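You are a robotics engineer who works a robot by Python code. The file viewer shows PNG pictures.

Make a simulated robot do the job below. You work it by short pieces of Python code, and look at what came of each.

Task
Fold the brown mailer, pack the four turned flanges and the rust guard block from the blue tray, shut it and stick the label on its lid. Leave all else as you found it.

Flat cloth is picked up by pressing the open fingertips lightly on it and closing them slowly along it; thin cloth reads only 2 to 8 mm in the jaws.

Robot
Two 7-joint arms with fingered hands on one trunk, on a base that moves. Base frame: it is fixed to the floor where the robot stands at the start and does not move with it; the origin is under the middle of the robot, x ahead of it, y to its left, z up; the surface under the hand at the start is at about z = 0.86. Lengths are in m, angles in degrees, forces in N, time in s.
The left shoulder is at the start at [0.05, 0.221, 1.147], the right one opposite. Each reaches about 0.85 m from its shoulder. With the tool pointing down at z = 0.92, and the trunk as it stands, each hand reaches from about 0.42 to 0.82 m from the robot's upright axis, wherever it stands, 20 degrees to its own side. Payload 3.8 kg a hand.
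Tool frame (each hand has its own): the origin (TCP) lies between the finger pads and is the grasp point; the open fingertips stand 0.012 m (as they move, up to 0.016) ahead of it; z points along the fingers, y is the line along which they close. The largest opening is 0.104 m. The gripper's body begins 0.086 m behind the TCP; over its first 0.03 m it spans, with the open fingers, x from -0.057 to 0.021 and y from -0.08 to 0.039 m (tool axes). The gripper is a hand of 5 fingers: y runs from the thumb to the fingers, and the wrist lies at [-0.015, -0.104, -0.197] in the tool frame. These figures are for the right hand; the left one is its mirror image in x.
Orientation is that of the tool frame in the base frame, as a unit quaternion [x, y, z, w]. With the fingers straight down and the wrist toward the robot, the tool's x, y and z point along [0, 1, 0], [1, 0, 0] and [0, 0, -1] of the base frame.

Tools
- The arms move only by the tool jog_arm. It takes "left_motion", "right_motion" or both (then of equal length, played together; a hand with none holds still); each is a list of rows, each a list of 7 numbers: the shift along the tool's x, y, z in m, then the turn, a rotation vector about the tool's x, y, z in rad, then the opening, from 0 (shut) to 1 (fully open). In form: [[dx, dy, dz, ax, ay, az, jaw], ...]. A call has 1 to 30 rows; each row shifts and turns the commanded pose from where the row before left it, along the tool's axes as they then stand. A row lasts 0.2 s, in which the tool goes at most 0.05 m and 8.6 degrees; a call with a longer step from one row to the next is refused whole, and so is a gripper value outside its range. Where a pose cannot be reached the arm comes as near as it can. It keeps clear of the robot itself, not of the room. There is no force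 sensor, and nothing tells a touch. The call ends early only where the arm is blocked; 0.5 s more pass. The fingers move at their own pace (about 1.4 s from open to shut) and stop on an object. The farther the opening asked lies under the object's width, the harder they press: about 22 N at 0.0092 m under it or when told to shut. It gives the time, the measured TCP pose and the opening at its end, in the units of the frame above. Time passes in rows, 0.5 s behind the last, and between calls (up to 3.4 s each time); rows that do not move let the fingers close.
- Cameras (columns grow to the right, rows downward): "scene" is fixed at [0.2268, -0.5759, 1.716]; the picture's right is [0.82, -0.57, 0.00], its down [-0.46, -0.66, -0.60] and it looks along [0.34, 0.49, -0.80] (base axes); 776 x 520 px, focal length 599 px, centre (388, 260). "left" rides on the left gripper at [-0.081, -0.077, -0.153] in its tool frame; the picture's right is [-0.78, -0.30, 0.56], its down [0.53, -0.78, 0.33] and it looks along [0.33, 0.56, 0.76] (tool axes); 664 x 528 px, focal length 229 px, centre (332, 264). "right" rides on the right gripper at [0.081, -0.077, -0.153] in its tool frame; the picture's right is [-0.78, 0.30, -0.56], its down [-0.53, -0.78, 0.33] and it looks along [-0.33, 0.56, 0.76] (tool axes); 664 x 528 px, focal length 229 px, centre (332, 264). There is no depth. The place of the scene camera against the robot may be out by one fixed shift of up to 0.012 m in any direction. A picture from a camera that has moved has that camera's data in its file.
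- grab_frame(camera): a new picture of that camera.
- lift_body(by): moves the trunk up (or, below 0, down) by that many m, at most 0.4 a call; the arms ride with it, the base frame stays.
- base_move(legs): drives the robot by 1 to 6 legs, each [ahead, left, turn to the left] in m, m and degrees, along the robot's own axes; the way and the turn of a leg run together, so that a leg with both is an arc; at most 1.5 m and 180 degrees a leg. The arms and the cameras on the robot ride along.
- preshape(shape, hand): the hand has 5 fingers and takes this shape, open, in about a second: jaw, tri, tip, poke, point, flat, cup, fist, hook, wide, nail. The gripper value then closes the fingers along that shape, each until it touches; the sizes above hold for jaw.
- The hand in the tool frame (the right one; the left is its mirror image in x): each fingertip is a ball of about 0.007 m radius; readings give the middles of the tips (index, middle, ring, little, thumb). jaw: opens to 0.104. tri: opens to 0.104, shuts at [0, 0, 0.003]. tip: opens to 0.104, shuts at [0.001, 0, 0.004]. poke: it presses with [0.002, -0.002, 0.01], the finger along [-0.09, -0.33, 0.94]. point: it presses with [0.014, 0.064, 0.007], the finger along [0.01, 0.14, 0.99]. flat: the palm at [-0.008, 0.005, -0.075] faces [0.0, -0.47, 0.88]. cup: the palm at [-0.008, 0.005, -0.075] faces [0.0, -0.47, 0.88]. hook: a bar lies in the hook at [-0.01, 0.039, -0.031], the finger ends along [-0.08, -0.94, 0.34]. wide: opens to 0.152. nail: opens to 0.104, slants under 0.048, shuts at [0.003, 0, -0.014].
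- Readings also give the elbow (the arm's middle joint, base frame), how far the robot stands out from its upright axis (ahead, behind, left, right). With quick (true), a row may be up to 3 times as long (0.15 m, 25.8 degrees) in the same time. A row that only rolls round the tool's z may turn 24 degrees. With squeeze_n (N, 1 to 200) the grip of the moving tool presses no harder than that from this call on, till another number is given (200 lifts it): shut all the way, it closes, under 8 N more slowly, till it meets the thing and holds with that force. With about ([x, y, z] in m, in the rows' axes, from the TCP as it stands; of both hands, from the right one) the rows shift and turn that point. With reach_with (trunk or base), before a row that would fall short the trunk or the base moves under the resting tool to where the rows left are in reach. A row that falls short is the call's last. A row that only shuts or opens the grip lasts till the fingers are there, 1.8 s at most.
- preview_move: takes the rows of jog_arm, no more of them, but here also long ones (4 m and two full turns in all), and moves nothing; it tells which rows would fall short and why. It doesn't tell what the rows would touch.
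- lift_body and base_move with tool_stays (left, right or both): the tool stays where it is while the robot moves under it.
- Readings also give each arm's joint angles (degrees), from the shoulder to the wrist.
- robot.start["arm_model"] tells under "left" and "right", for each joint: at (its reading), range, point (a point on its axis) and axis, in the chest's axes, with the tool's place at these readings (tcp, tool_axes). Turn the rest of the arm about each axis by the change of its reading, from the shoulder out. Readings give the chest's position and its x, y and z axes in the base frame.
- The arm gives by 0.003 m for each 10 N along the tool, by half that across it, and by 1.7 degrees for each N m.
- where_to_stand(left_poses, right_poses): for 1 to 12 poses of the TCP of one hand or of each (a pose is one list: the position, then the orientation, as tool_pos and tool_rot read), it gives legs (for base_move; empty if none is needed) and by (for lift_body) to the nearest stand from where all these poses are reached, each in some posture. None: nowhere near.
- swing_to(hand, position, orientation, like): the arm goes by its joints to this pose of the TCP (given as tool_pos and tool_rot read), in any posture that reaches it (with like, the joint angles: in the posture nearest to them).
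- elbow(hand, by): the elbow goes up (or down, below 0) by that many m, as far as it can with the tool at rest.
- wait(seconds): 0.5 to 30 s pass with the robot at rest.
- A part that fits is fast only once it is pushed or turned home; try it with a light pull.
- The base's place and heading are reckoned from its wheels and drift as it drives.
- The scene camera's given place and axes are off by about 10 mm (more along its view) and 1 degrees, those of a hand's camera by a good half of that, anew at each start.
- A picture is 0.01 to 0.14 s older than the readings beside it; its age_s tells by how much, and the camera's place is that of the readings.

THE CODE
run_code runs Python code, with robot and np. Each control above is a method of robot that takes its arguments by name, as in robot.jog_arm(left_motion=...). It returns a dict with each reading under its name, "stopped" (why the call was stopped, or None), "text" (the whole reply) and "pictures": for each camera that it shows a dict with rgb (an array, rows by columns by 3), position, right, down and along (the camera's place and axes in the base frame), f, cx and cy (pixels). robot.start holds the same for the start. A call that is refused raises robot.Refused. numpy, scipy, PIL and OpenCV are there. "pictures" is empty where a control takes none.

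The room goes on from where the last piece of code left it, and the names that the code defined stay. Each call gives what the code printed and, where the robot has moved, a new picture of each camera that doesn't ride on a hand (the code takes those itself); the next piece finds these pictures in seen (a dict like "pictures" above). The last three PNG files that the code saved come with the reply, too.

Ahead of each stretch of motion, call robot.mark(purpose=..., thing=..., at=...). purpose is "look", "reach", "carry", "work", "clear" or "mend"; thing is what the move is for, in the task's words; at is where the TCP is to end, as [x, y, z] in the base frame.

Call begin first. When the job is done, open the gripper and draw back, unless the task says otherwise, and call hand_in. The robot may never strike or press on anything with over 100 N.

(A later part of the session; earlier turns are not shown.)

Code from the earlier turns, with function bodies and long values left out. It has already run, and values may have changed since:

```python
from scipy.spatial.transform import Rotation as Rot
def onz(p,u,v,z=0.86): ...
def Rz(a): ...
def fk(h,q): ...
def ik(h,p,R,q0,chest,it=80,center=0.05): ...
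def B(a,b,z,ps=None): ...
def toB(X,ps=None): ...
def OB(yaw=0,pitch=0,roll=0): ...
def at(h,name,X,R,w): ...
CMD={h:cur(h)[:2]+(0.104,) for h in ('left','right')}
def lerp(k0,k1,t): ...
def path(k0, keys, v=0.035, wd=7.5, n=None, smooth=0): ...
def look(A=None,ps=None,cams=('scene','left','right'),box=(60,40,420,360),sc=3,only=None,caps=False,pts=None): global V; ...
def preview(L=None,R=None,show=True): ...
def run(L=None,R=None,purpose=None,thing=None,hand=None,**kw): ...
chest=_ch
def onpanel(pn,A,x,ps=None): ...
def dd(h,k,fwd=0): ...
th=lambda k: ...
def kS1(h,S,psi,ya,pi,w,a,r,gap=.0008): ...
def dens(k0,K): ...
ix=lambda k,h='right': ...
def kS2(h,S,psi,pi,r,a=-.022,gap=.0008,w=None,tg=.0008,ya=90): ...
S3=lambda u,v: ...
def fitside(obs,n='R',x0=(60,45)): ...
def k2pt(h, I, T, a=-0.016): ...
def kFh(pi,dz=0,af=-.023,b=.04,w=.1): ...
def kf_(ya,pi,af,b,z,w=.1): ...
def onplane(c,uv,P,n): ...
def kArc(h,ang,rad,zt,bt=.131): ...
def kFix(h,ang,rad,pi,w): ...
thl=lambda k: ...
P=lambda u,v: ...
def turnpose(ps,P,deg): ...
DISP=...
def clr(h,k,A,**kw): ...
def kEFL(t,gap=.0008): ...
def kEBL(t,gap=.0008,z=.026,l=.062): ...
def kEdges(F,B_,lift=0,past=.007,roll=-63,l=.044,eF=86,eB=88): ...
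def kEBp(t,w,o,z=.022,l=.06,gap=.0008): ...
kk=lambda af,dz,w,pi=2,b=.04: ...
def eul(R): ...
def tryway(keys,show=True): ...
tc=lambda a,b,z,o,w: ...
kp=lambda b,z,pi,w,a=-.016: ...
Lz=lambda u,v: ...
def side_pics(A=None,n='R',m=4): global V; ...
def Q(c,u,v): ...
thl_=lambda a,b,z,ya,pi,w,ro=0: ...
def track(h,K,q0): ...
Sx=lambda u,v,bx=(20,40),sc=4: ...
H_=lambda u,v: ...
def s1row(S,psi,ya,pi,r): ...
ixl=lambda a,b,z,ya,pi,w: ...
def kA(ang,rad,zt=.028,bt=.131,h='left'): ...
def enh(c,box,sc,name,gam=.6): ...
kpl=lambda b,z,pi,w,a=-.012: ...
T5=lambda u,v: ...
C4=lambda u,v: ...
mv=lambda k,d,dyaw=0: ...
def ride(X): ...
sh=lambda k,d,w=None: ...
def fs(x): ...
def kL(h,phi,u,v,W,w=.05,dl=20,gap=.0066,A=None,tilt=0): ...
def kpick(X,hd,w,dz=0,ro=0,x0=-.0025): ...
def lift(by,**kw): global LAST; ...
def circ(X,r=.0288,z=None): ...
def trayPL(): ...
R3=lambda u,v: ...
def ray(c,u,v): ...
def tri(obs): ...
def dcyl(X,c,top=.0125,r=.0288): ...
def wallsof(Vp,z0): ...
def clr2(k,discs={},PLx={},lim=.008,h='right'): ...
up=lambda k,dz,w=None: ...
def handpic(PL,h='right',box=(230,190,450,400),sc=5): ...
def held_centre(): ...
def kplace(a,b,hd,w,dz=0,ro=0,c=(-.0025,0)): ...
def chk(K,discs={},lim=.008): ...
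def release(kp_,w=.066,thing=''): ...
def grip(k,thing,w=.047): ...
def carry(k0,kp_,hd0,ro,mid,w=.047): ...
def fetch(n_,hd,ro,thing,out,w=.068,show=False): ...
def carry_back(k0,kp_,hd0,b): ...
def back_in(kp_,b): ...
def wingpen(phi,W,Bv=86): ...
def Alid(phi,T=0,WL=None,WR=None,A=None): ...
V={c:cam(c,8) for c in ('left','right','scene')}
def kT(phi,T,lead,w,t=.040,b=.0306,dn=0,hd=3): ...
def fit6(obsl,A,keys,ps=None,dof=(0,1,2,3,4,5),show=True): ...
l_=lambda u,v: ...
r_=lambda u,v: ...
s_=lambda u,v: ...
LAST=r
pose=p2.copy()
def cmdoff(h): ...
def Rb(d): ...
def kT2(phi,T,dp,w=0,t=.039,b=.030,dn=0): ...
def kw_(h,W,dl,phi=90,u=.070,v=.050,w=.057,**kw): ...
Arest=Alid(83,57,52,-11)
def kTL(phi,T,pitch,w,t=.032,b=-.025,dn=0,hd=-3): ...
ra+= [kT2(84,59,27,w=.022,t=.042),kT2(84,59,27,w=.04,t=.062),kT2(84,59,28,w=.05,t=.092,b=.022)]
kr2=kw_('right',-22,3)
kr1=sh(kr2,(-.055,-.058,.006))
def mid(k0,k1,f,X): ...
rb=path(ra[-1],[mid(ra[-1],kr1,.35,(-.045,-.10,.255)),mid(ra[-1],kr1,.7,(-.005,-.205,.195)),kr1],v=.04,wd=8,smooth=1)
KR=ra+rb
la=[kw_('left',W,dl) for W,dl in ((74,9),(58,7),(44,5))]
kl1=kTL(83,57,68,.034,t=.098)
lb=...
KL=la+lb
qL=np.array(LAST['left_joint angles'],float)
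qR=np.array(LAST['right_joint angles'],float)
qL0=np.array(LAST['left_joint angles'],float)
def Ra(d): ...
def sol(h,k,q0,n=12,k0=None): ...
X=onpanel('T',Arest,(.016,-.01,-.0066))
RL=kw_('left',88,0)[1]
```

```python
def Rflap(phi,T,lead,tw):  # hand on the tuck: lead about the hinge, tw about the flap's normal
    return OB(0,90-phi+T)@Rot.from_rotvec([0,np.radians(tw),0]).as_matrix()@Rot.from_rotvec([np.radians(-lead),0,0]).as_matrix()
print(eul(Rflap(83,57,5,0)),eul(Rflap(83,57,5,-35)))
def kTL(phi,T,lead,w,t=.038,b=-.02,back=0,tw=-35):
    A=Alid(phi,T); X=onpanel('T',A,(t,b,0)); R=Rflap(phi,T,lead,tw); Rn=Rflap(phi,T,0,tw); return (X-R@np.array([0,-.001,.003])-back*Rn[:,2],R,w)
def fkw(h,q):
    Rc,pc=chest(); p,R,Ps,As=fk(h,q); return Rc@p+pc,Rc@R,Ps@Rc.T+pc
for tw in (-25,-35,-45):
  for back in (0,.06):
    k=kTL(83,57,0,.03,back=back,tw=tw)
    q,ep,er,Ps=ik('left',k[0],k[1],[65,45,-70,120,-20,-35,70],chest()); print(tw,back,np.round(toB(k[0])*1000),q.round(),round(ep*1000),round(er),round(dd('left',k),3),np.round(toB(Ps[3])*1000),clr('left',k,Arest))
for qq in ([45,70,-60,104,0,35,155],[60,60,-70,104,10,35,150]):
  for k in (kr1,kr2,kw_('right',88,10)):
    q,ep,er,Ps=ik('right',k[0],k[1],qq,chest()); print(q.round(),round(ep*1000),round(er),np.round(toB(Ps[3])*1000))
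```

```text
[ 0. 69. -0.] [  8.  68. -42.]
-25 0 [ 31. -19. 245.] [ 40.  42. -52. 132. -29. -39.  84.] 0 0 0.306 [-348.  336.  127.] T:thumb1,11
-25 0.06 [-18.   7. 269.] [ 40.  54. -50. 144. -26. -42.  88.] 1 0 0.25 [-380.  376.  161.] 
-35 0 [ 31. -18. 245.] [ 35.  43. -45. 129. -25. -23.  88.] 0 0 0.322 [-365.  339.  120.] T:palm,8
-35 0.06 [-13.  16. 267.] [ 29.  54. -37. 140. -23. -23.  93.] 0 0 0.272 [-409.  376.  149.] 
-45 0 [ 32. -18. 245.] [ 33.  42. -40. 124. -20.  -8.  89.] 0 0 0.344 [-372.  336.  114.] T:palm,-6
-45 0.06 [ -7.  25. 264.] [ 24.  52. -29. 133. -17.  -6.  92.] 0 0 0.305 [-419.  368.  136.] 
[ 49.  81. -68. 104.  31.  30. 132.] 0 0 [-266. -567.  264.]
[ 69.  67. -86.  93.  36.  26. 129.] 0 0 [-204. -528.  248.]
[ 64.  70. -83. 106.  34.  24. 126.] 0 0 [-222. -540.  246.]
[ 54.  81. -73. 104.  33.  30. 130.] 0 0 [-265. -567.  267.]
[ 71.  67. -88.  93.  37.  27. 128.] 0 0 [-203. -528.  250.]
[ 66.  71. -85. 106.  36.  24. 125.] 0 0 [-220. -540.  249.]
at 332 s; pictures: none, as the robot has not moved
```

```python
def jpath(h,k0,q0,k1,q1,n,bump=(0,0,0),skew=1,ease=True,w=None):
    q0=ik(h,k0[0],k0[1],q0,chest(),it=30,center=0)[0]; q1=ik(h,k1[0],k1[1],q1,chest(),it=30,center=0)[0]; out=[]
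    for s in np.linspace(0,1,n+1)[1:]:
        p,R,_=fkw(h,q0+(q1-q0)*s); p=p+Rz(pose[3])@np.array(bump)*np.sin(np.pi*s**skew)
        out.append((p,R,k0[2]+(k1[2]-k0[2])*min(1,s*1.5)))
    out[-1]=k1; return out
def chk(KL,KR,Af,qL=None,qR=None):
    qL=np.array(LAST['left_joint angles'] if qL is None else qL,float); qR=np.array(LAST['right_joint angles'] if qR is None else qR,float)
    n=max(len(KL or []),len(KR or []))
    for i in range(n):
        A=Af(i) if callable(Af) else Af; kl=KL[min(i,len(KL)-1)] if KL else CMD['left']; kr=KR[min(i,len(KR)-1)] if KR else CMD['right']; s=str(i)
        if KL: s+=' L%s %.2f %s'%(np.round(toB(kl[0])*1000).astype(int).tolist(),dd('left',kl),clr('left',kl,A,other=kr,q=qL))
        if KR: s+=' | R%s %.2f %s'%(np.round(toB(kr[0])*1000).astype(int).tolist(),dd('right',kr),clr('right',kr,A,q=qR,other=None if KL else kl))
        print(s)
ra=[CMD['right'],sh(kT2(89,86,37),(0,0,-.001)),kT2(86,71,32),kT2(84,59,27),kT2(84,59,27,w=.022,t=.042),kT2(84,59,27,w=.04,t=.062),kT2(84,59,28,w=.05,t=.086,b=.022)]
kr1=sh(kr2,(-.045,-.058,.006))
rb=jpath('right',ra[-1],[45,15,-75,128,-60,-80,65],kr1,[40,70,-55,100,10,30,150],16,bump=(0,0,0))
kl1=kTL(83,57,0,.036,back=.052,b=-.03)
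la=[kw_('left',W,dl) for W,dl in ((74,9),(58,7),(44,5))]
lb=jpath('left',la[-1],[60,48,-65,72,-14,52,165],kl1,[33,48,-42,135,-23,-23,92],20,bump=(-.03,.03,0),skew=.6)
KL=la+lb; KR=ra+rb
Af=lambda i: Arest if i>=3 else Alid((90,89,86)[i],(95,86,71)[i],(74,58,52)[i],-11)
chk(KL,KR,Af); preview(L=KL,R=KR)
```

```text
0 L[75, 129, 144] 0.54 q[72, 51, -83, 72, 2, 52, 159] WL:thumb3,0 | R[44, 30, 220] 0.40 q[55, 23, -82, 112, -70, -83, 82] T:index3,-5
1 L[82, 142, 144] 0.54 q[79, 51, -94, 71, 11, 53, 154] WL:thumb3,0 | R[41, 30, 230] 0.39 q[48, 21, -74, 115, -70, -78, 76] T:thumb1,-2
2 L[91, 152, 144] 0.55 q[82, 50, -100, 69, 17, 53, 151] WL:thumb3,10 | R[35, 30, 239] 0.37 q[42, 18, -67, 119, -67, -75, 68] T:thumb3,-1
3 L[76, 152, 143] 0.53 q[83, 54, -101, 75, 19, 50, 145] WL:thumb3,3 | R[32, 30, 245] 0.36 q[38, 15, -62, 121, -62, -73, 61] T:thumb3,-2
4 L[69, 144, 143] 0.52 q[82, 56, -100, 79, 20, 47, 139] WL:thumb3,-6 | R[29, 30, 246] 0.35 q[36, 13, -61, 122, -64, -71, 59] T:thumb3,9
5 L[64, 134, 144] 0.50 q[81, 58, -98, 83, 21, 43, 134] WL:thumb1,-8 | R[11, 30, 255] 0.34 q[33, 11, -60, 124, -66, -71, 56] 
6 L[60, 124, 146] 0.49 q[80, 59, -96, 87, 21, 40, 128] LID:index3,9 WL:thumb1,-9 | R[-11, 22, 265] 0.32 q[30, 10, -61, 128, -68, -71, 52] 
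7 L[56, 113, 148] 0.48 q[78, 60, -93, 91, 22, 36, 122] LID:index3,3 WL:thumb1,-9 | R[8, 32, 240] 0.33 q[29, 13, -58, 127, -62, -64, 56] T:index3,10
8 L[53, 101, 152] 0.47 q[75, 61, -90, 95, 24, 33, 116] LID:index3,-1 WL:thumb0,-15 | R[25, 39, 212] 0.34 q[28, 17, -55, 125, -56, -58, 59] T:index3,-7
9 L[50, 90, 156] 0.45 q[73, 62, -87, 98, 25, 29, 110] LID:index3,-5 WL:thumb0,-11 | R[39, 41, 183] 0.35 q[28, 20, -53, 123, -49, -52, 63] LID:ring3,-3 T:ring1,-9
10 L[47, 79, 161] 0.44 q[70, 62, -83, 102, 27, 25, 103] LID:index1,-9 WL:index1,-9 hand:index3,index3,9 | R[51, 38, 154] 0.35 q[27, 24, -51, 122, -42, -47, 66] LID:ring2,-8 T:little1,5
11 L[44, 69, 166] 0.43 q[66, 62, -79, 105, 30, 21, 95] LID:middle3,-6 WL:palm,-11 hand:index3,index2,16 | R[60, 32, 127] 0.36 q[26, 27, -48, 120, -34, -41, 68] LID:ring1,-9
12 L[42, 59, 173] 0.41 q[61, 62, -73, 108, 33, 18, 87] LID:middle1,-9 T:index1,8 WL:palm,-16 | R[68, 21, 103] 0.37 q[26, 31, -46, 118, -26, -36, 71] LID:middle1,-9
13 L[38, 49, 180] 0.40 q[56, 61, -67, 111, 36, 14, 78] LID:ring1,-9 T:middle1,3 WL:palm,-16 | R[73, 7, 84] 0.38 q[26, 35, -44, 117, -16, -31, 73] LID:palm,-10
14 L[35, 40, 187] 0.39 q[49, 60, -59, 115, 38, 9, 70] LID:ring1,-8 T:middle1,-6 WL:palm,-15 | R[77, -9, 69] 0.38 q[26, 39, -43, 115, -7, -25, 75] LID:palm,-12 SR:flange,6 RR:flange,6 IR:flange,8 WR:palm,4
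15 L[32, 32, 196] 0.37 q[42, 57, -50, 118, 39, 5, 62] LID:little1,-8 T:middle1,-9 WL:little1,-4 | R[80, -29, 59] 0.39 q[26, 44, -43, 113, 3, -20, 77] B:palm,6 LID:palm,-15 EBR:palm,8 SR:palm,3 RR:palm,3 IR:palm,4 WR:palm,-12
16 L[28, 25, 204] 0.36 q[35, 54, -42, 121, 37, 0, 57] LID:little1,-2 T:ring1,-9 WL:little1,11 | R[82, -50, 55] 0.40 q[27, 49, -43, 112, 14, -14, 79] B:palm,8 LID:palm,-15 EBR:thumb0,1 SR:thumb0,-2 RR:thumb0,-5 IR:thumb0,-5 WR:palm,-16
17 L[23, 19, 213] 0.35 q[29, 50, -36, 124, 33, -5, 53] LID:little3,5 T:palm,-10 | R[85, -73, 58] 0.41 q[30, 55, -46, 110, 25, -8, 81] LID:palm,9 EBR:thumb0,-11 SR:thumb0,-16 RR:thumb0,-15 IR:thumb0,-9 WR:palm,-14
18 L[18, 13, 223] 0.33 q[25, 46, -32, 127, 29, -9, 50] LID:ring3,11 T:palm,-12 | R[88, -99, 65] 0.41 q[36, 62, -54, 108, 36, 0, 84] EBR:thumb1,-10 SR:thumb1,-8 RR:thumb1,-2 IR:thumb1,-10 WR:palm,-7
19 L[13, 9, 233] 0.32 q[22, 42, -29, 130, 25, -13, 48] T:palm,-6 | R[92, -125, 79] 0.42 q[49, 69, -68, 107, 42, 9, 92] EBR:thumb3,-1 SR:thumb3,-3 RR:thumb3,-1 IR:thumb3,3
20 L[7, 5, 243] 0.31 q[20, 39, -27, 132, 20, -16, 46] T:little3,4 | R[95, -154, 98] 0.42 q[59, 73, -80, 105, 41, 18, 105] 
21 L[0, 3, 253] 0.29 q[18, 36, -26, 135, 15, -20, 44] T:little3,12 | R[99, -183, 122] 0.43 q[64, 77, -84, 103, 37, 25, 119] 
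22 L[-7, 2, 264] 0.28 q[17, 33, -25, 138, 11, -23, 42]  | R[101, -215, 150] 0.44 q[66, 80, -85, 102, 35, 31, 130] 
preview(23 rows): every row is in reach
at 332 s; pictures: scene
```

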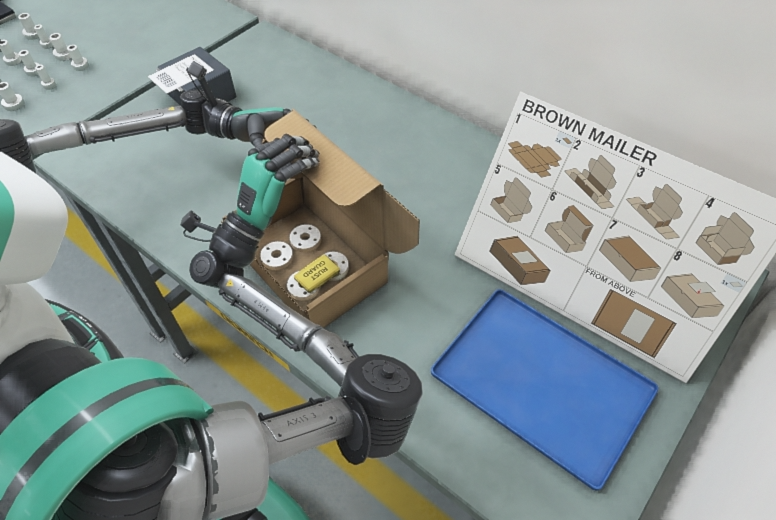

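```python
def Kb(X,R,w): return (B(*(np.array(X)/1000)),R,w)
def slerp(R0,R1,f): return R0@Rot.from_rotvec(Rot.from_matrix(R0.T@R1).as_rotvec()*f).as_matrix()
RLl=la[-1][1]; RLr=kr1[1]
lb=path(la[-1],[Kb((75,205,170),slerp(RLl,OB(-85,65),.25),.05),Kb((0,170,275),slerp(RLl,OB(-85,65),.8),.045),Kb((-15,65,285),OB(-68,68,0),.04),kl1],v=.04,wd=8,smooth=2)
rb=path(ra[-1],[Kb((-22,-20,285),OB(50,72),.057),Kb((-5,-150,278),slerp(RLr,OB(85,70),.8),.057),Kb((70,-225,190),slerp(RLr,OB(85,70),.25),.057),kr1],v=.04,wd=8,smooth=2)
print(len(lb),len(rb))
KR=ra+rb; KL=la+path(la[-1],lb,n=len(KR)-len(la))
chk(KL,KR,Af); preview(L=KL,R=KR)
```

```text
17 19
0 L[75, 129, 144] 0.54 q[72, 51, -83, 72, 2, 52, 159] WL:thumb3,0 | R[44, 30, 220] 0.40 q[55, 23, -82, 112, -70, -83, 82] T:index3,-5
1 L[82, 142, 144] 0.54 q[79, 51, -94, 71, 11, 53, 154] WL:thumb3,0 | R[41, 30, 230] 0.39 q[48, 21, -74, 115, -70, -78, 76] T:thumb1,-2
2 L[91, 152, 144] 0.55 q[82, 50, -100, 69, 17, 53, 151] WL:thumb3,10 | R[35, 30, 239] 0.37 q[42, 18, -67, 119, -67, -75, 68] T:thumb3,-1
3 L[87, 165, 150] 0.55 q[83, 51, -100, 67, 18, 57, 146]  | R[32, 30, 245] 0.36 q[38, 15, -62, 121, -62, -73, 61] T:thumb3,-2
4 L[83, 177, 157] 0.56 q[82, 51, -99, 65, 18, 60, 142]  | R[29, 30, 246] 0.35 q[36, 13, -61, 122, -64, -71, 59] T:thumb3,9
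5 L[78, 187, 165] 0.56 q[82, 51, -97, 64, 17, 63, 138]  | R[11, 30, 255] 0.34 q[33, 11, -60, 124, -66, -71, 56] 
6 L[72, 193, 173] 0.56 q[81, 52, -94, 63, 16, 66, 134]  | R[-11, 22, 265] 0.32 q[30, 10, -61, 128, -68, -71, 52] 
7 L[65, 194, 183] 0.56 q[80, 53, -91, 64, 14, 67, 130]  | R[-13, 14, 269] 0.30 q[28, 16, -57, 134, -60, -64, 53] 
8 L[58, 194, 194] 0.55 q[79, 54, -89, 66, 13, 68, 127]  | R[-15, 7, 272] 0.27 q[27, 23, -52, 139, -51, -56, 55] 
9 L[50, 192, 205] 0.55 q[79, 55, -86, 67, 12, 69, 123]  | R[-17, -1, 276] 0.26 q[26, 30, -47, 142, -42, -49, 58] 
10 L[42, 189, 217] 0.54 q[79, 56, -84, 70, 11, 70, 119]  | R[-18, -12, 279] 0.25 q[26, 39, -42, 144, -33, -40, 64] 
11 L[33, 185, 229] 0.54 q[78, 58, -82, 72, 10, 70, 116]  | R[-19, -25, 281] 0.25 q[25, 48, -36, 144, -27, -30, 73] 
12 L[25, 180, 240] 0.53 q[78, 59, -80, 75, 9, 70, 112]  | R[-18, -42, 282] 0.26 q[21, 55, -27, 143, -22, -17, 80] 
13 L[17, 173, 251] 0.52 q[77, 60, -77, 78, 8, 69, 108]  | R[-16, -64, 282] 0.27 q[15, 59, -17, 139, -16, -4, 85] 
14 L[9, 163, 261] 0.51 q[77, 62, -75, 82, 7, 68, 104]  | R[-13, -89, 281] 0.29 q[9, 62, -9, 135, -9, 9, 88] 
15 L[2, 150, 270] 0.49 q[76, 63, -73, 87, 7, 65, 99]  | R[-7, -116, 277] 0.32 q[6, 66, -5, 129, -2, 21, 90] 
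16 L[-4, 132, 276] 0.47 q[74, 65, -71, 93, 7, 60, 94]  | R[1, -140, 269] 0.35 q[5, 70, -5, 124, 4, 29, 93] 
17 L[-9, 110, 281] 0.45 q[72, 67, -69, 99, 8, 53, 88]  | R[11, -160, 259] 0.37 q[5, 73, -7, 119, 10, 34, 96] 
18 L[-11, 86, 282] 0.42 q[69, 68, -66, 107, 10, 44, 81]  | R[22, -177, 246] 0.38 q[6, 76, -11, 115, 15, 37, 98] 
19 L[-12, 67, 281] 0.39 q[65, 69, -63, 114, 14, 34, 73]  | R[34, -189, 232] 0.39 q[7, 78, -15, 113, 20, 38, 101] 
20 L[-12, 51, 279] 0.36 q[59, 69, -59, 120, 21, 25, 64]  | R[46, -200, 219] 0.40 q[10, 80, -20, 111, 23, 38, 105] 
21 L[-12, 39, 276] 0.34 q[50, 68, -51, 125, 29, 16, 53]  | R[57, -210, 205] 0.41 q[14, 80, -26, 109, 25, 37, 110] 
22 L[-11, 29, 273] 0.32 q[37, 62, -39, 129, 36, 6, 41]  | R[69, -217, 191] 0.42 q[19, 80, -32, 107, 25, 36, 117] 
23 L[-9, 20, 270] 0.30 q[25, 51, -28, 133, 36, -6, 33]  | R[80, -220, 177] 0.43 q[25, 80, -39, 105, 25, 34, 123] 
24 L[-8, 11, 267] 0.29 q[18, 39, -23, 136, 29, -16, 30]  | R[91, -218, 164] 0.43 q[33, 79, -48, 103, 24, 32, 130] 
25 L[-7, 2, 264] 0.28 q[14, 28, -22, 138, 20, -24, 29]  | R[101, -215, 150] 0.44 q[42, 78, -58, 102, 24, 29, 137] 
preview(26 rows): right hand would fall short: row 12, 13, 14, 15, 16, 17, 18, 19 (row 12: joint 4 at its end (1 is at the shoulder); short by 0.015 m and 8.0 degrees; another posture of the arm reaches the last pose; with reach_with the robot looks for a place from which the rows are in reach)
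at 332 s; pictures: scene
```

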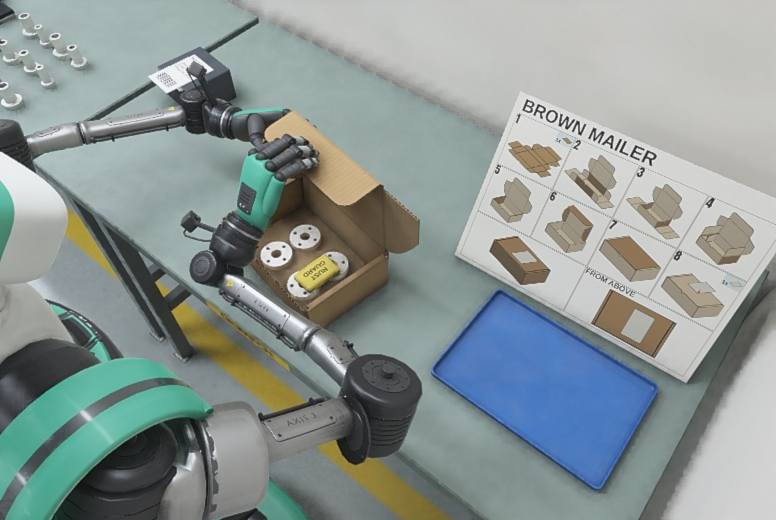

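```python
rb=path(ra[-1],[Kb((-10,22,308),OB(24,74),.05),Kb((22,-20,318),OB(58,72),.05),Kb((22,-150,292),slerp(RLr,OB(85,70),.8),.057),Kb((75,-225,195),slerp(RLr,OB(85,70),.25),.057),kr1],v=.042,wd=8.3,smooth=2)
KR=ra+rb; KL=la+path(la[-1],lb,n=len(KR)-len(la))
chk(KL,KR,Af); preview(L=KL,R=KR)
```

```text
0 L[75, 129, 144] 0.54 q[72, 51, -83, 72, 2, 52, 159] WL:thumb3,0 | R[44, 30, 220] 0.40 q[55, 23, -82, 112, -70, -83, 82] T:index3,-5
1 L[82, 142, 144] 0.54 q[79, 51, -94, 71, 11, 53, 154] WL:thumb3,0 | R[41, 30, 230] 0.39 q[48, 21, -74, 115, -70, -78, 76] T:thumb1,-2
2 L[91, 152, 144] 0.55 q[82, 50, -100, 69, 17, 53, 151] WL:thumb3,10 | R[35, 30, 239] 0.37 q[42, 18, -67, 119, -67, -75, 68] T:thumb3,-1
3 L[87, 165, 150] 0.55 q[83, 51, -100, 67, 18, 57, 146]  | R[32, 30, 245] 0.36 q[38, 15, -62, 121, -62, -73, 61] T:thumb3,-2
4 L[83, 177, 157] 0.56 q[82, 51, -99, 65, 18, 60, 142]  | R[29, 30, 246] 0.35 q[36, 13, -61, 122, -64, -71, 59] T:thumb3,9
5 L[78, 187, 165] 0.56 q[82, 51, -97, 64, 17, 63, 138]  | R[11, 30, 255] 0.34 q[33, 11, -60, 124, -66, -71, 56] 
6 L[72, 193, 173] 0.56 q[81, 52, -94, 63, 16, 66, 134]  | R[-11, 22, 265] 0.32 q[30, 10, -61, 128, -68, -71, 52] 
7 L[65, 194, 183] 0.56 q[80, 53, -91, 64, 14, 67, 130]  | R[-10, 22, 285] 0.30 q[30, 14, -57, 133, -60, -64, 52] 
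8 L[58, 194, 194] 0.55 q[79, 54, -89, 66, 13, 68, 127]  | R[-8, 19, 300] 0.28 q[31, 18, -52, 137, -49, -58, 53] 
9 L[50, 192, 205] 0.55 q[79, 55, -86, 67, 12, 69, 123]  | R[-3, 12, 308] 0.27 q[32, 25, -46, 139, -37, -50, 55] 
10 L[42, 189, 217] 0.54 q[79, 56, -84, 70, 11, 70, 119]  | R[4, 4, 312] 0.27 q[33, 33, -40, 140, -25, -41, 58] 
11 L[33, 185, 229] 0.54 q[78, 58, -82, 72, 10, 70, 116]  | R[11, -7, 314] 0.28 q[34, 41, -36, 138, -14, -30, 61] 
12 L[25, 180, 240] 0.53 q[78, 59, -80, 75, 9, 70, 112]  | R[17, -24, 314] 0.29 q[34, 50, -32, 135, -5, -17, 65] 
13 L[17, 173, 251] 0.52 q[77, 60, -77, 78, 8, 69, 108]  | R[20, -47, 312] 0.31 q[34, 58, -29, 131, 3, -4, 69] 
14 L[9, 163, 261] 0.51 q[77, 62, -75, 82, 7, 68, 104]  | R[22, -76, 307] 0.33 q[33, 66, -28, 127, 10, 10, 74] 
15 L[2, 150, 270] 0.49 q[76, 63, -73, 87, 7, 65, 99]  | R[23, -108, 299] 0.35 q[32, 72, -28, 122, 15, 22, 79] T:thumb3,10
16 L[-4, 132, 276] 0.47 q[74, 65, -71, 93, 7, 60, 94]  | R[27, -136, 288] 0.37 q[31, 76, -30, 118, 18, 31, 84] 
17 L[-9, 110, 281] 0.45 q[72, 67, -69, 99, 8, 53, 88]  | R[33, -158, 274] 0.39 q[30, 78, -32, 114, 21, 36, 89] 
18 L[-11, 86, 282] 0.42 q[69, 68, -66, 107, 10, 44, 81]  | R[40, -175, 259] 0.40 q[30, 80, -35, 112, 23, 39, 94] 
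19 L[-12, 67, 281] 0.39 q[65, 69, -63, 114, 14, 34, 73]  | R[49, -188, 243] 0.40 q[30, 81, -37, 110, 26, 39, 98] 
20 L[-12, 51, 279] 0.36 q[59, 69, -59, 120, 21, 25, 64]  | R[57, -199, 228] 0.41 q[30, 82, -40, 109, 27, 39, 103] 
21 L[-12, 39, 276] 0.34 q[50, 68, -51, 125, 29, 16, 53]  | R[66, -209, 212] 0.42 q[31, 82, -43, 107, 28, 38, 108] 
22 L[-11, 29, 273] 0.32 q[37, 62, -39, 129, 36, 6, 41]  | R[74, -216, 197] 0.42 q[33, 82, -46, 106, 29, 37, 115] 
23 L[-9, 20, 270] 0.30 q[25, 51, -28, 133, 36, -6, 33]  | R[83, -220, 181] 0.43 q[36, 81, -51, 104, 28, 35, 121] 
24 L[-8, 11, 267] 0.29 q[18, 39, -23, 136, 29, -16, 30]  | R[92, -218, 166] 0.43 q[41, 80, -56, 103, 27, 32, 128] 
25 L[-7, 2, 264] 0.28 q[14, 28, -22, 138, 20, -24, 29]  | R[101, -215, 150] 0.44 q[47, 79, -64, 102, 27, 30, 135] 
preview(26 rows): every row is in reach
at 332 s; pictures: scene
```

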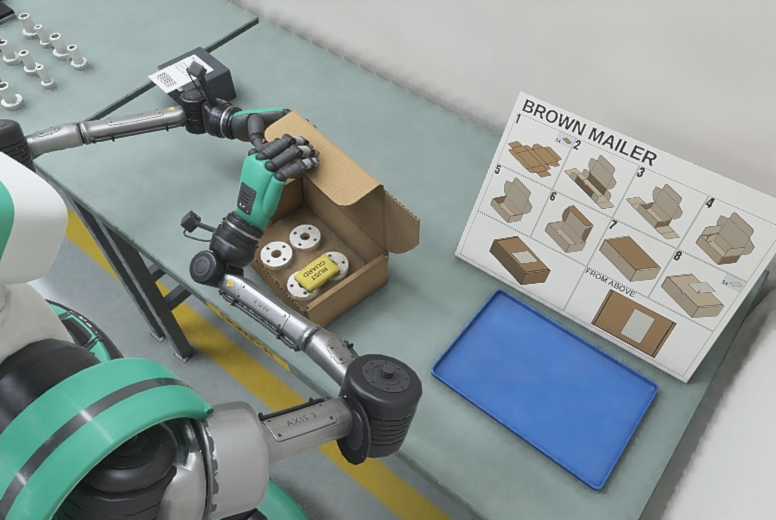

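```python
r=run(L=KL[:7],R=KR[:7],purpose='clear',thing='tuck flap and left wing of the brown mailer',hand='right')
look(Arest,pose,box=(160,40,460,360),sc=3)
```

```text
left tcp [ 73.6 191.9 173.9] err [ 1.4 -0.9  0.5] rot [-0.1 -0.1 -0. ] w 0.0503 q [ 60  49 -56  64 -12  65 148]
right tcp [ -9.5  20.9 263.9] err [ 1.2 -0.9 -1. ] rot [ 0.2 -0.4 -0.2] w 0.0474 q [  68   22  -87  128  -49 -100   71]
t 334.9 stopped None chest z 1.1776
at 335 s; pictures: scene, scene.png, left.png, right.png
```

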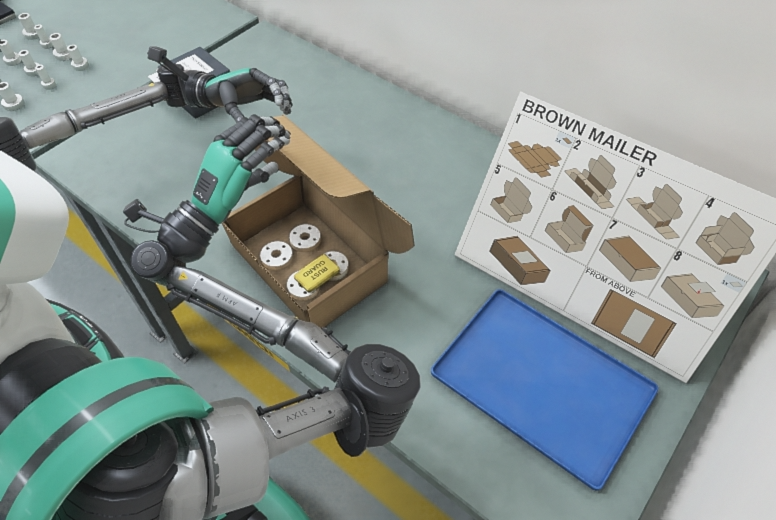

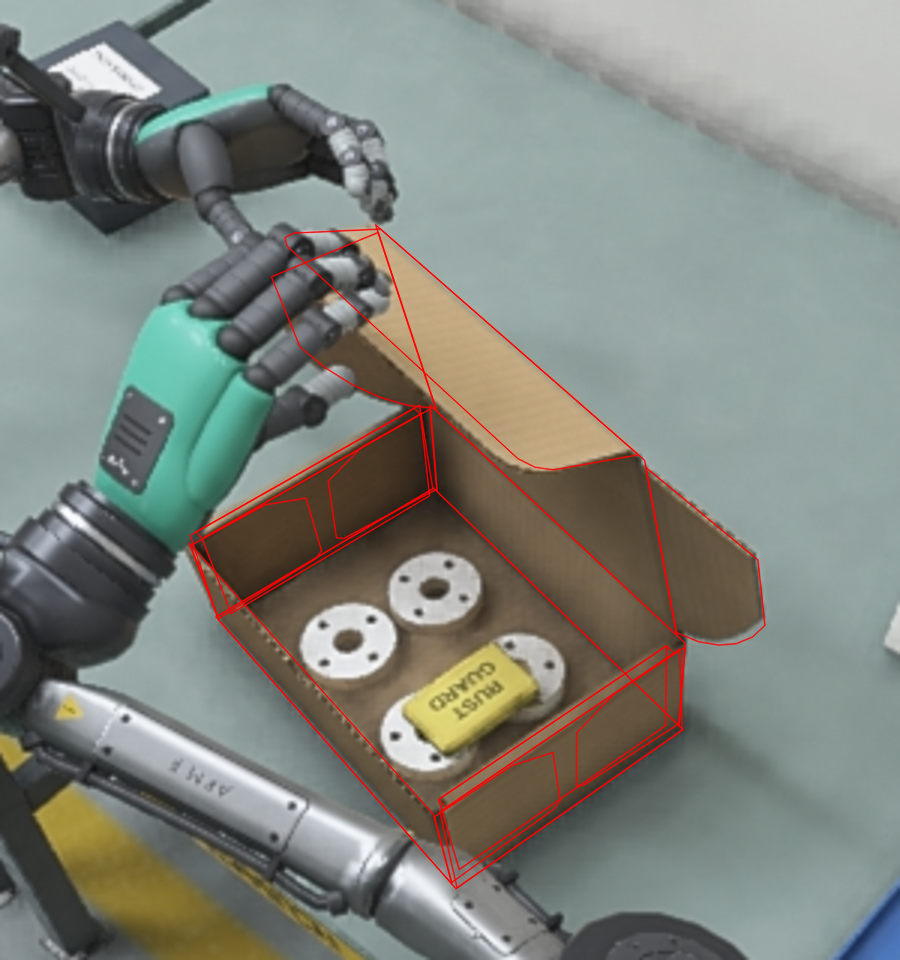

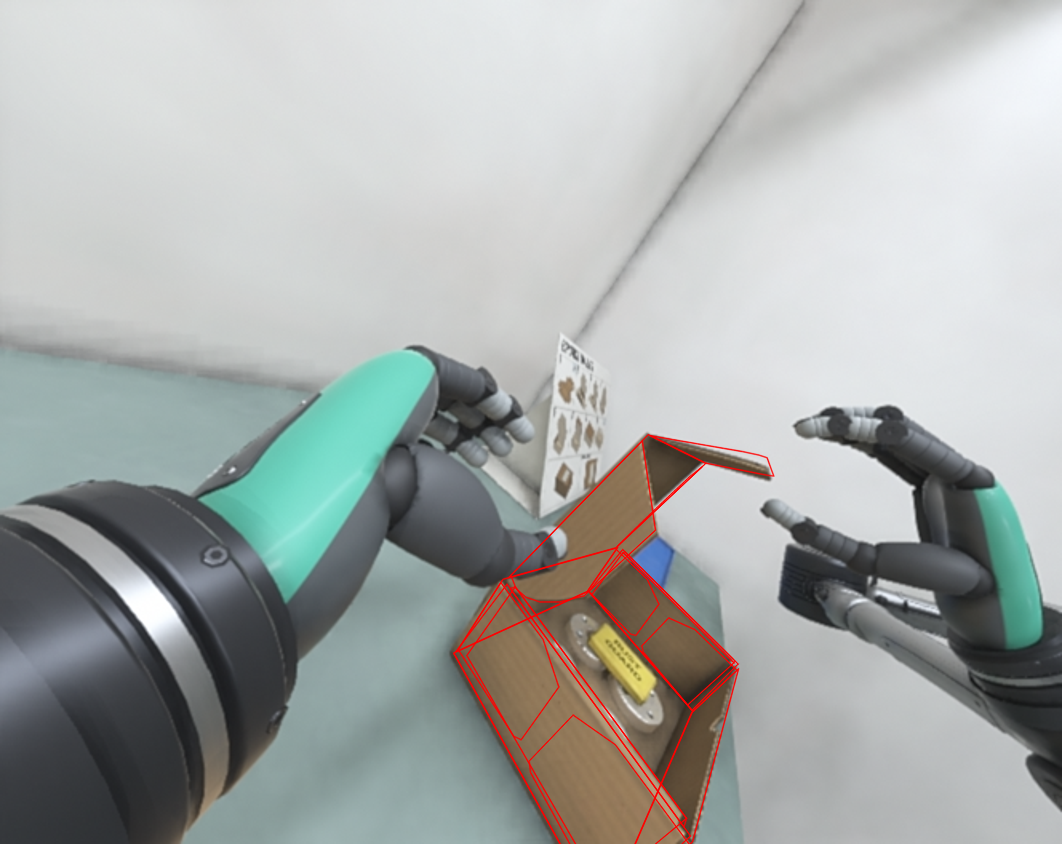

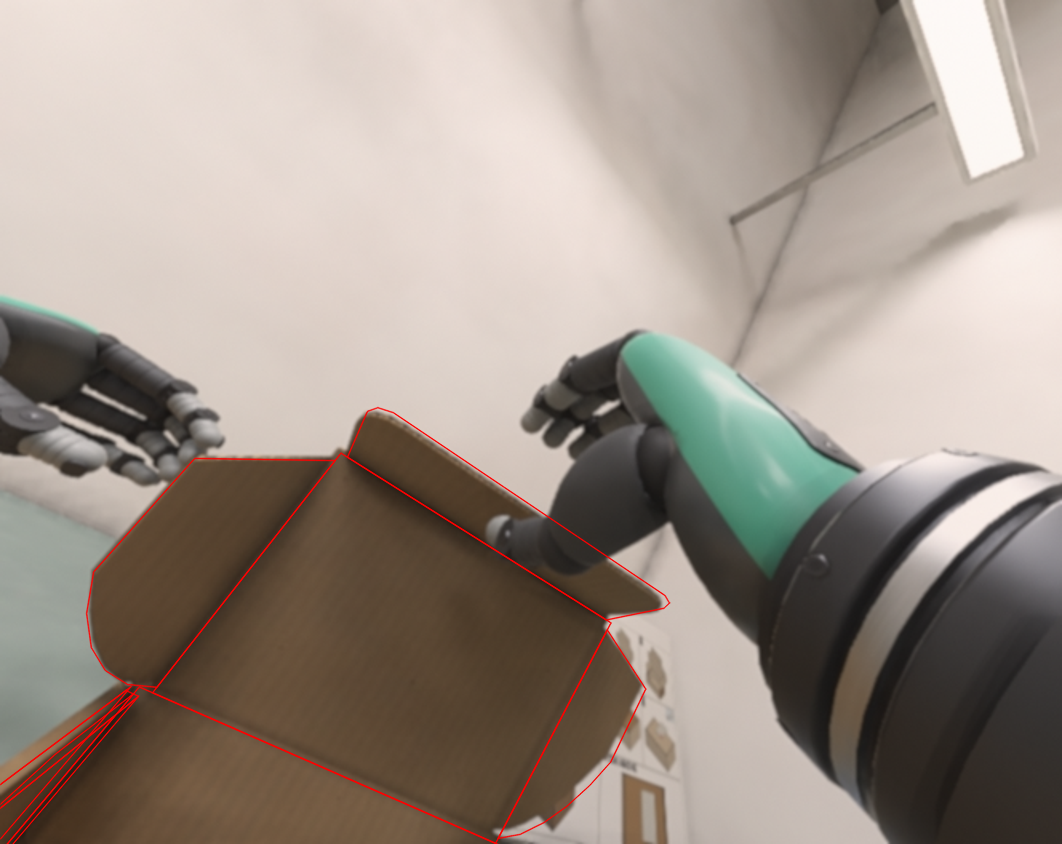

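```python
Arest=Alid(83,59,52,-11)
ins=[kTL(83,59,0,w,back=bk,b=-.03) for w,bk in ((.034,.034),(.03,.017),(.022,.005),(.014,0))]
KL2=KL[7:]+ins; KR2=KR[7:]+[KR[-1]]*len(ins)
chk(KL2[-6:],KR2[-6:],Arest,qL=[25,51,-28,133,36,-6,33],qR=[41,80,-56,103,27,32,128])
r=run(L=KL2,R=KR2,purpose='reach',thing='tuck flap and right wing of the brown mailer',hand='left')
look(Arest,pose,box=(160,40,500,380),sc=3)
```

```text
0 L[-8, 11, 267] 0.29 q[18, 39, -23, 136, 29, -16, 30]  | R[92, -218, 166] 0.43 q[43, 81, -59, 103, 29, 33, 127] 
1 L[-7, 2, 264] 0.28 q[13, 28, -22, 139, 20, -24, 29]  | R[101, -215, 150] 0.44 q[49, 79, -66, 102, 28, 30, 134] 
2 L[5, -9, 255] 0.29 q[14, 26, -25, 135, 17, -20, 28]  | R[101, -215, 150] 0.44 q[52, 79, -70, 102, 30, 30, 133] 
3 L[18, -19, 249] 0.31 q[16, 23, -27, 132, 15, -20, 28] T:thumb1,11 | R[101, -215, 150] 0.44 q[54, 80, -73, 102, 31, 31, 133] 
4 L[27, -25, 245] 0.32 q[17, 22, -28, 130, 14, -19, 28] T:thumb1,8 | R[101, -215, 150] 0.44 q[57, 80, -75, 102, 31, 31, 132] 
5 L[31, -28, 244] 0.32 q[18, 22, -29, 129, 14, -19, 28] T:thumb1,5 | R[101, -215, 150] 0.44 q[58, 80, -77, 102, 32, 31, 132] 
left tcp [ 30.2 -29.4 243.9] err [-0.4 -1.2  0.1] rot [-0.1  0.   0. ] w 0.0171 q [ 30  37 -41 129 -24 -21  78]
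right tcp [ 101.5 -214.8  150.2] err [ 0.3 -0.2  0.2] rot [ 0.2 -0.4 -0.1] w 0.0555 q [ 12  67 -20 102  -9  28 162]
t 340.9 stopped None chest z 1.1771
at 341 s; pictures: scene, scene.png, left.png, right.png
```

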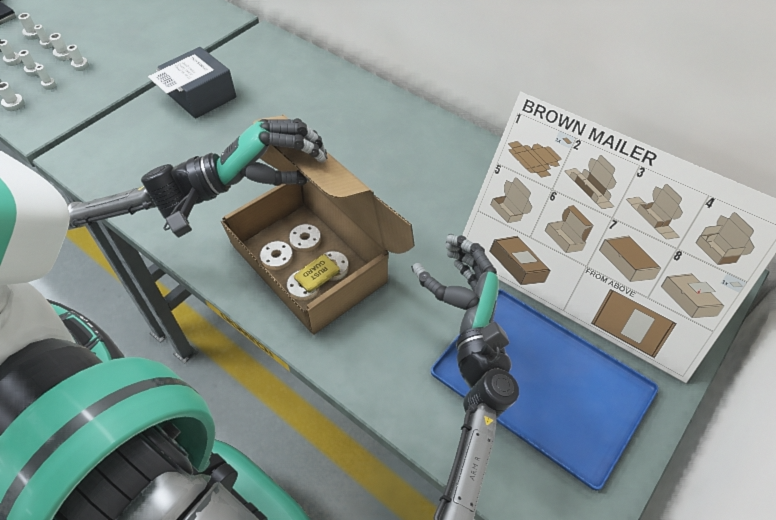

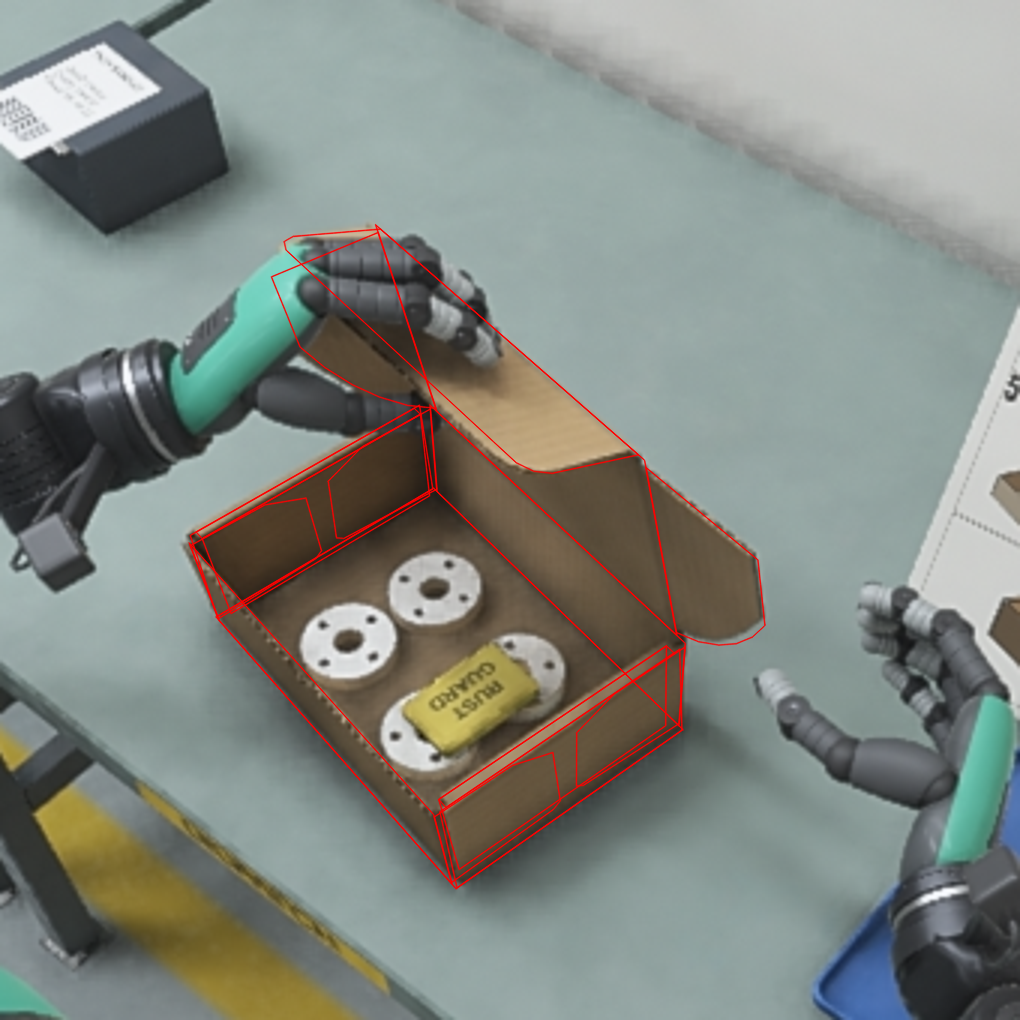

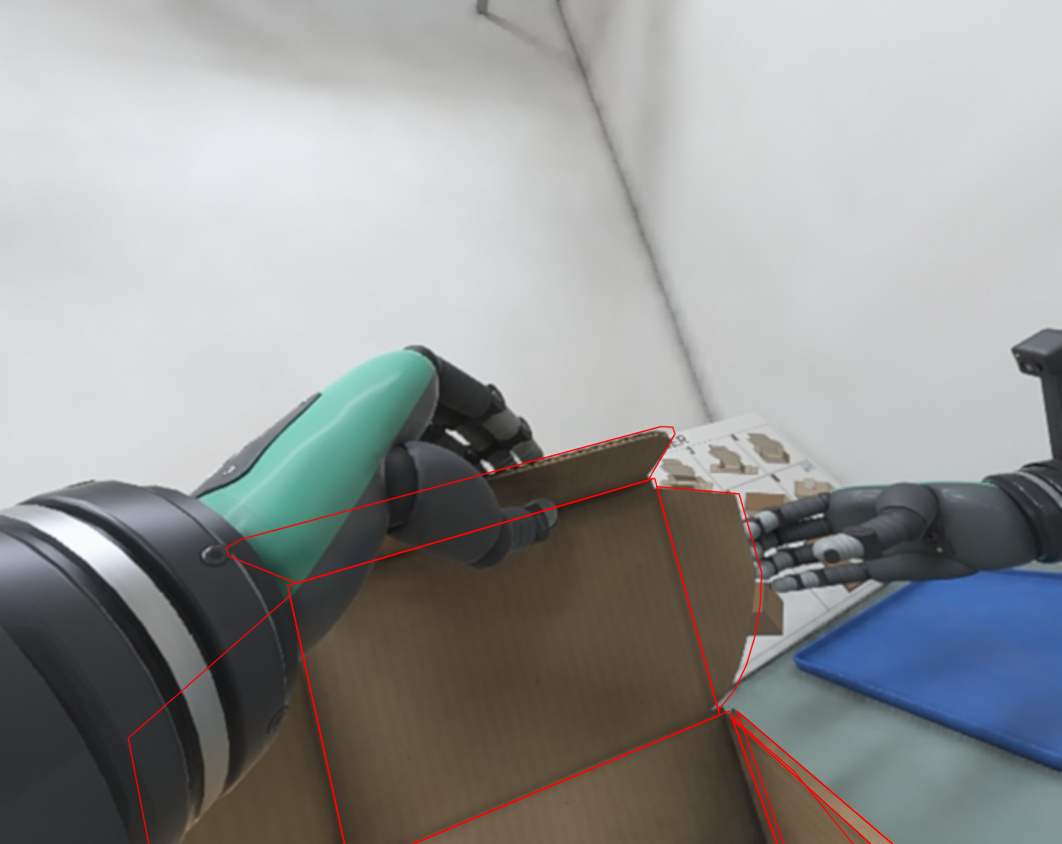

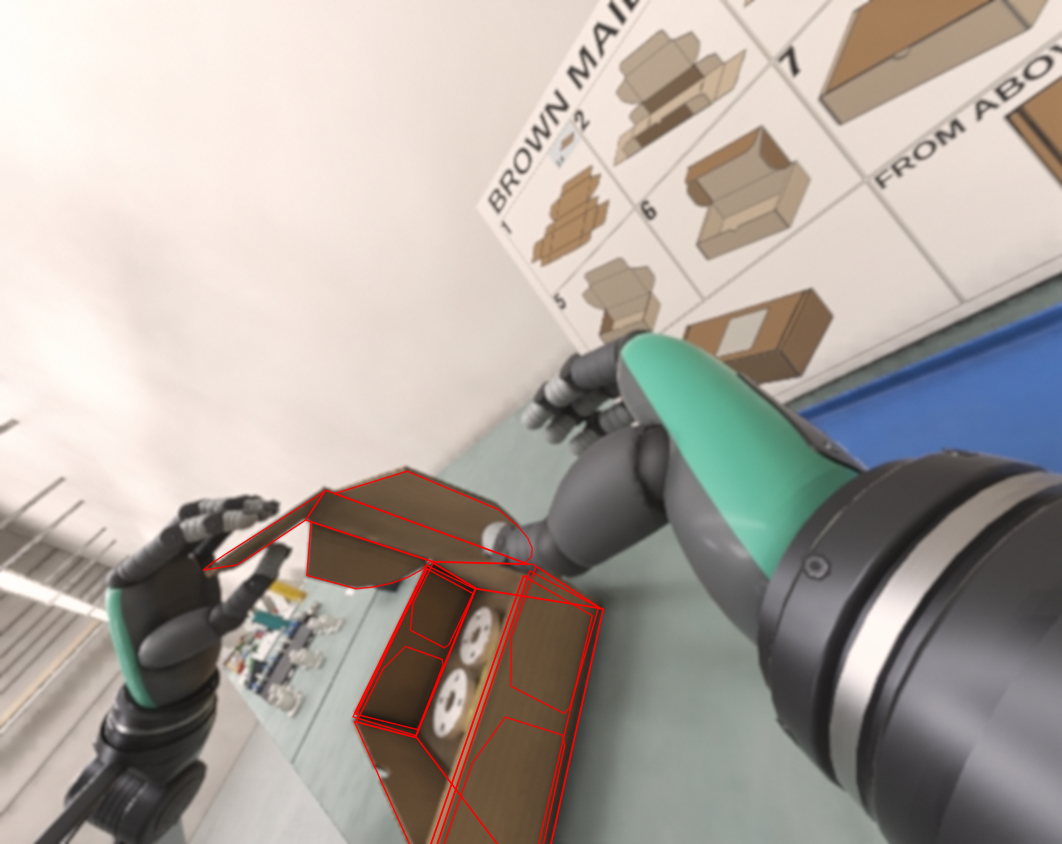

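```python
hl=[kTL(83,59,0,0,b=-.03),kTL(83,59,0,0,b=-.03),sh(kTL(86,68,-2,0,b=-.03),(0,0,-.001)),sh(kTL(88.5,78,-4,0,b=-.03),(0,0,-.0025)),sh(kTL(90,88,-6,0,b=-.03),(0,0,-.004))]
ar=path(CMD['right'],[sh(kr2,(0,-.05,0)),kr2],n=5,smooth=1)
Ws=(-10,4,19,34,48,62,75,86)
KS=[kw_('right',W,dl) for W,dl in zip(Ws,(3,4,5,6,7,8,9,10))]
KL=hl+[hl[-1]]*len(KS); KR=ar+KS
Af=lambda i: Alid((83,83,86,88.5,90)[min(i,4)],(59,59,68,78,88)[min(i,4)],52,-11 if i<5 else max(-11,Ws[i-5]))
chk(KL,KR,Af); preview(L=KL,R=KR)
```

```text
0 L[31, -28, 244] 0.32 q[30, 36, -41, 129, -23, -20, 77] T:thumb3,-1 | R[119, -211, 148] 0.45 q[32, 72, -44, 98, 9, 28, 149] 
1 L[31, -28, 244] 0.32 q[29, 36, -40, 129, -22, -20, 76] T:thumb3,-1 | R[136, -207, 145] 0.47 q[47, 72, -60, 94, 16, 30, 145] 
2 L[37, -28, 240] 0.34 q[26, 32, -38, 125, -27, -13, 74] T:thumb1,-1 | R[146, -193, 144] 0.47 q[57, 70, -71, 92, 22, 29, 141] 
3 L[42, -28, 234] 0.36 q[20, 26, -33, 121, -34, -3, 72] T:index3,-2 | R[146, -175, 144] 0.47 q[63, 69, -78, 93, 28, 27, 135] WR:thumb3,7
4 L[46, -28, 226] 0.38 q[15, 17, -27, 117, -39, 10, 66] T:middle3,-3 | R[146, -157, 144] 0.47 q[66, 67, -82, 94, 33, 26, 131] WR:thumb1,5
5 L[46, -28, 226] 0.38 q[15, 18, -27, 117, -38, 9, 65] T:middle3,-3 | R[137, -161, 144] 0.46 q[68, 69, -85, 96, 36, 26, 128] WR:thumb1,-4
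6 L[46, -28, 226] 0.38 q[15, 18, -28, 117, -37, 9, 65] T:middle3,-3 | R[124, -162, 144] 0.45 q[69, 71, -87, 98, 37, 27, 127] WR:thumb3,0
7 L[46, -28, 226] 0.38 q[15, 18, -28, 117, -36, 9, 64] T:middle3,-3 | R[111, -161, 144] 0.44 q[69, 72, -87, 100, 37, 27, 126] WR:thumb3,0
8 L[46, -28, 226] 0.38 q[16, 18, -28, 117, -35, 9, 63] T:middle3,-3 | R[99, -156, 144] 0.44 q[69, 73, -88, 102, 38, 27, 125] WR:thumb3,0
9 L[46, -28, 226] 0.38 q[16, 18, -28, 117, -34, 9, 62] T:middle3,-3 | R[89, -149, 144] 0.43 q[68, 73, -88, 104, 38, 27, 124] WR:thumb3,0
10 L[46, -28, 226] 0.38 q[16, 18, -28, 117, -34, 9, 61] T:middle3,-3 | R[80, -139, 144] 0.42 q[68, 73, -88, 106, 38, 26, 123] WR:thumb3,0
11 L[46, -28, 226] 0.38 q[16, 19, -28, 117, -33, 9, 61] T:middle3,-3 | R[75, -128, 144] 0.42 q[68, 72, -88, 106, 38, 26, 123] WR:thumb3,0
12 L[46, -28, 226] 0.38 q[16, 19, -28, 117, -32, 9, 60] T:middle3,-3 | R[72, -118, 144] 0.42 q[69, 71, -88, 106, 38, 25, 123] WR:thumb3,0
preview(13 rows): every row is in reach
at 341 s; pictures: scene
```

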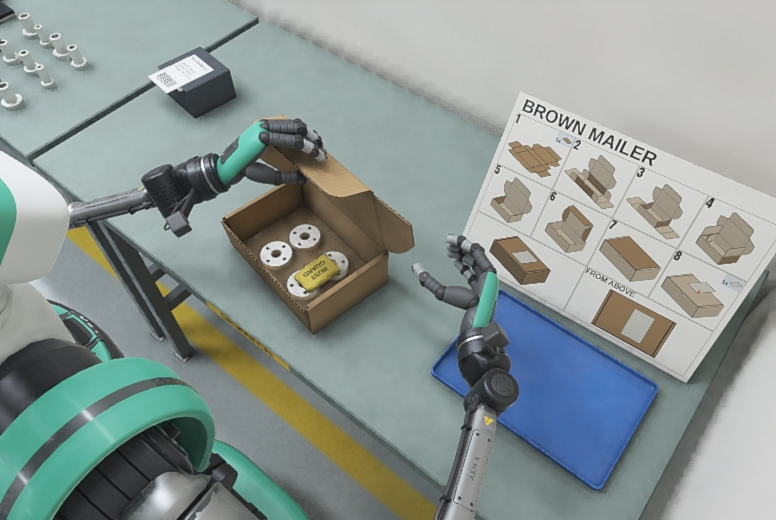

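```python
TLc=tri([(V['scene'],(521,93)),(V['right'],H_(477,205))]); TLc=TLc[0] if isinstance(TLc,tuple) else TLc
BLc=onz(V['scene'],(456,255),.861); BRc=onz(V['scene'],(687,382),.861)
print(toB(TLc),toB(BLc),toB(BRc))
CARD=np.array([BLc,BRc,BRc+TLc-BLc,TLc]); DISP['card']=CARD
print([clr('right',k,Arest,lim=.05) for k in KR[:5]])
```

```text
Traceback (most recent call last):
  File "code245", line 2, in <module>
    BLc=onz(V['scene'],(456,255),.861); BRc=onz(V['scene'],(687,382),.861)
  File "code2", line 15, in onz
    r=ray(p,u,v); return p['position']+r*(z-p['position'][2])/r[2]
  File "code186", line 1, in ray
    def ray(c,u,v): d=c['along']*c['f']+c['right']*(u-c['cx'])+c['down']*(v-c['cy']); return d/np.linalg.norm(d)
                                                    ~^~~~~~~~
TypeError: unsupported operand type(s) for -: 'tuple' and 'float'
at 341 s; pictures: none, as the robot has not moved
```

```python
BLc=onz(V['scene'],456,255,.861); BRc=onz(V['scene'],687,382,.861)
print(toB(TLc),toB(BLc),toB(BRc))
CARD=np.array([BLc,BRc,BRc+TLc-BLc,TLc]); DISP['card']=CARD
print([clr('right',k,Arest,lim=.05) for k in KR[:5]])
```

```text
[ 0.3542 -0.1248  0.2638] [ 0.2144 -0.1552 -0.0015] [ 0.3131 -0.5639 -0.0015]
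['WR:thumb3,28', 'WR:thumb3,25', 'WR:thumb3,19', 'WR:thumb3,14', 'LID:thumb3,48 WR:thumb1,13']
at 341 s; pictures: none, as the robot has not moved
```

```python
r=run(L=KL,R=KR,purpose='work',thing='right wing of the brown mailer lid',hand='right')
look(Alid(90,86,52,86),pose,box=(160,40,500,380),sc=3)
```

```text
left tcp [ 42.4 -30.5 231.7] err [-3.1 -2.2  5.4] rot [ 0.5 -0.8 -0.3] w 0.0002 q [ 15  17 -27 117 -43  10  70]
right tcp [  71.4 -119.6  143.7] err [-0.4 -1.1 -0.3] rot [ 0.3 -0.8 -0.1] w 0.058 q [ 31  64 -44 106  -3  21 154]
t 344.0 stopped None chest z 1.1782
at 344 s; pictures: scene, scene.png, left.png, right.png
```

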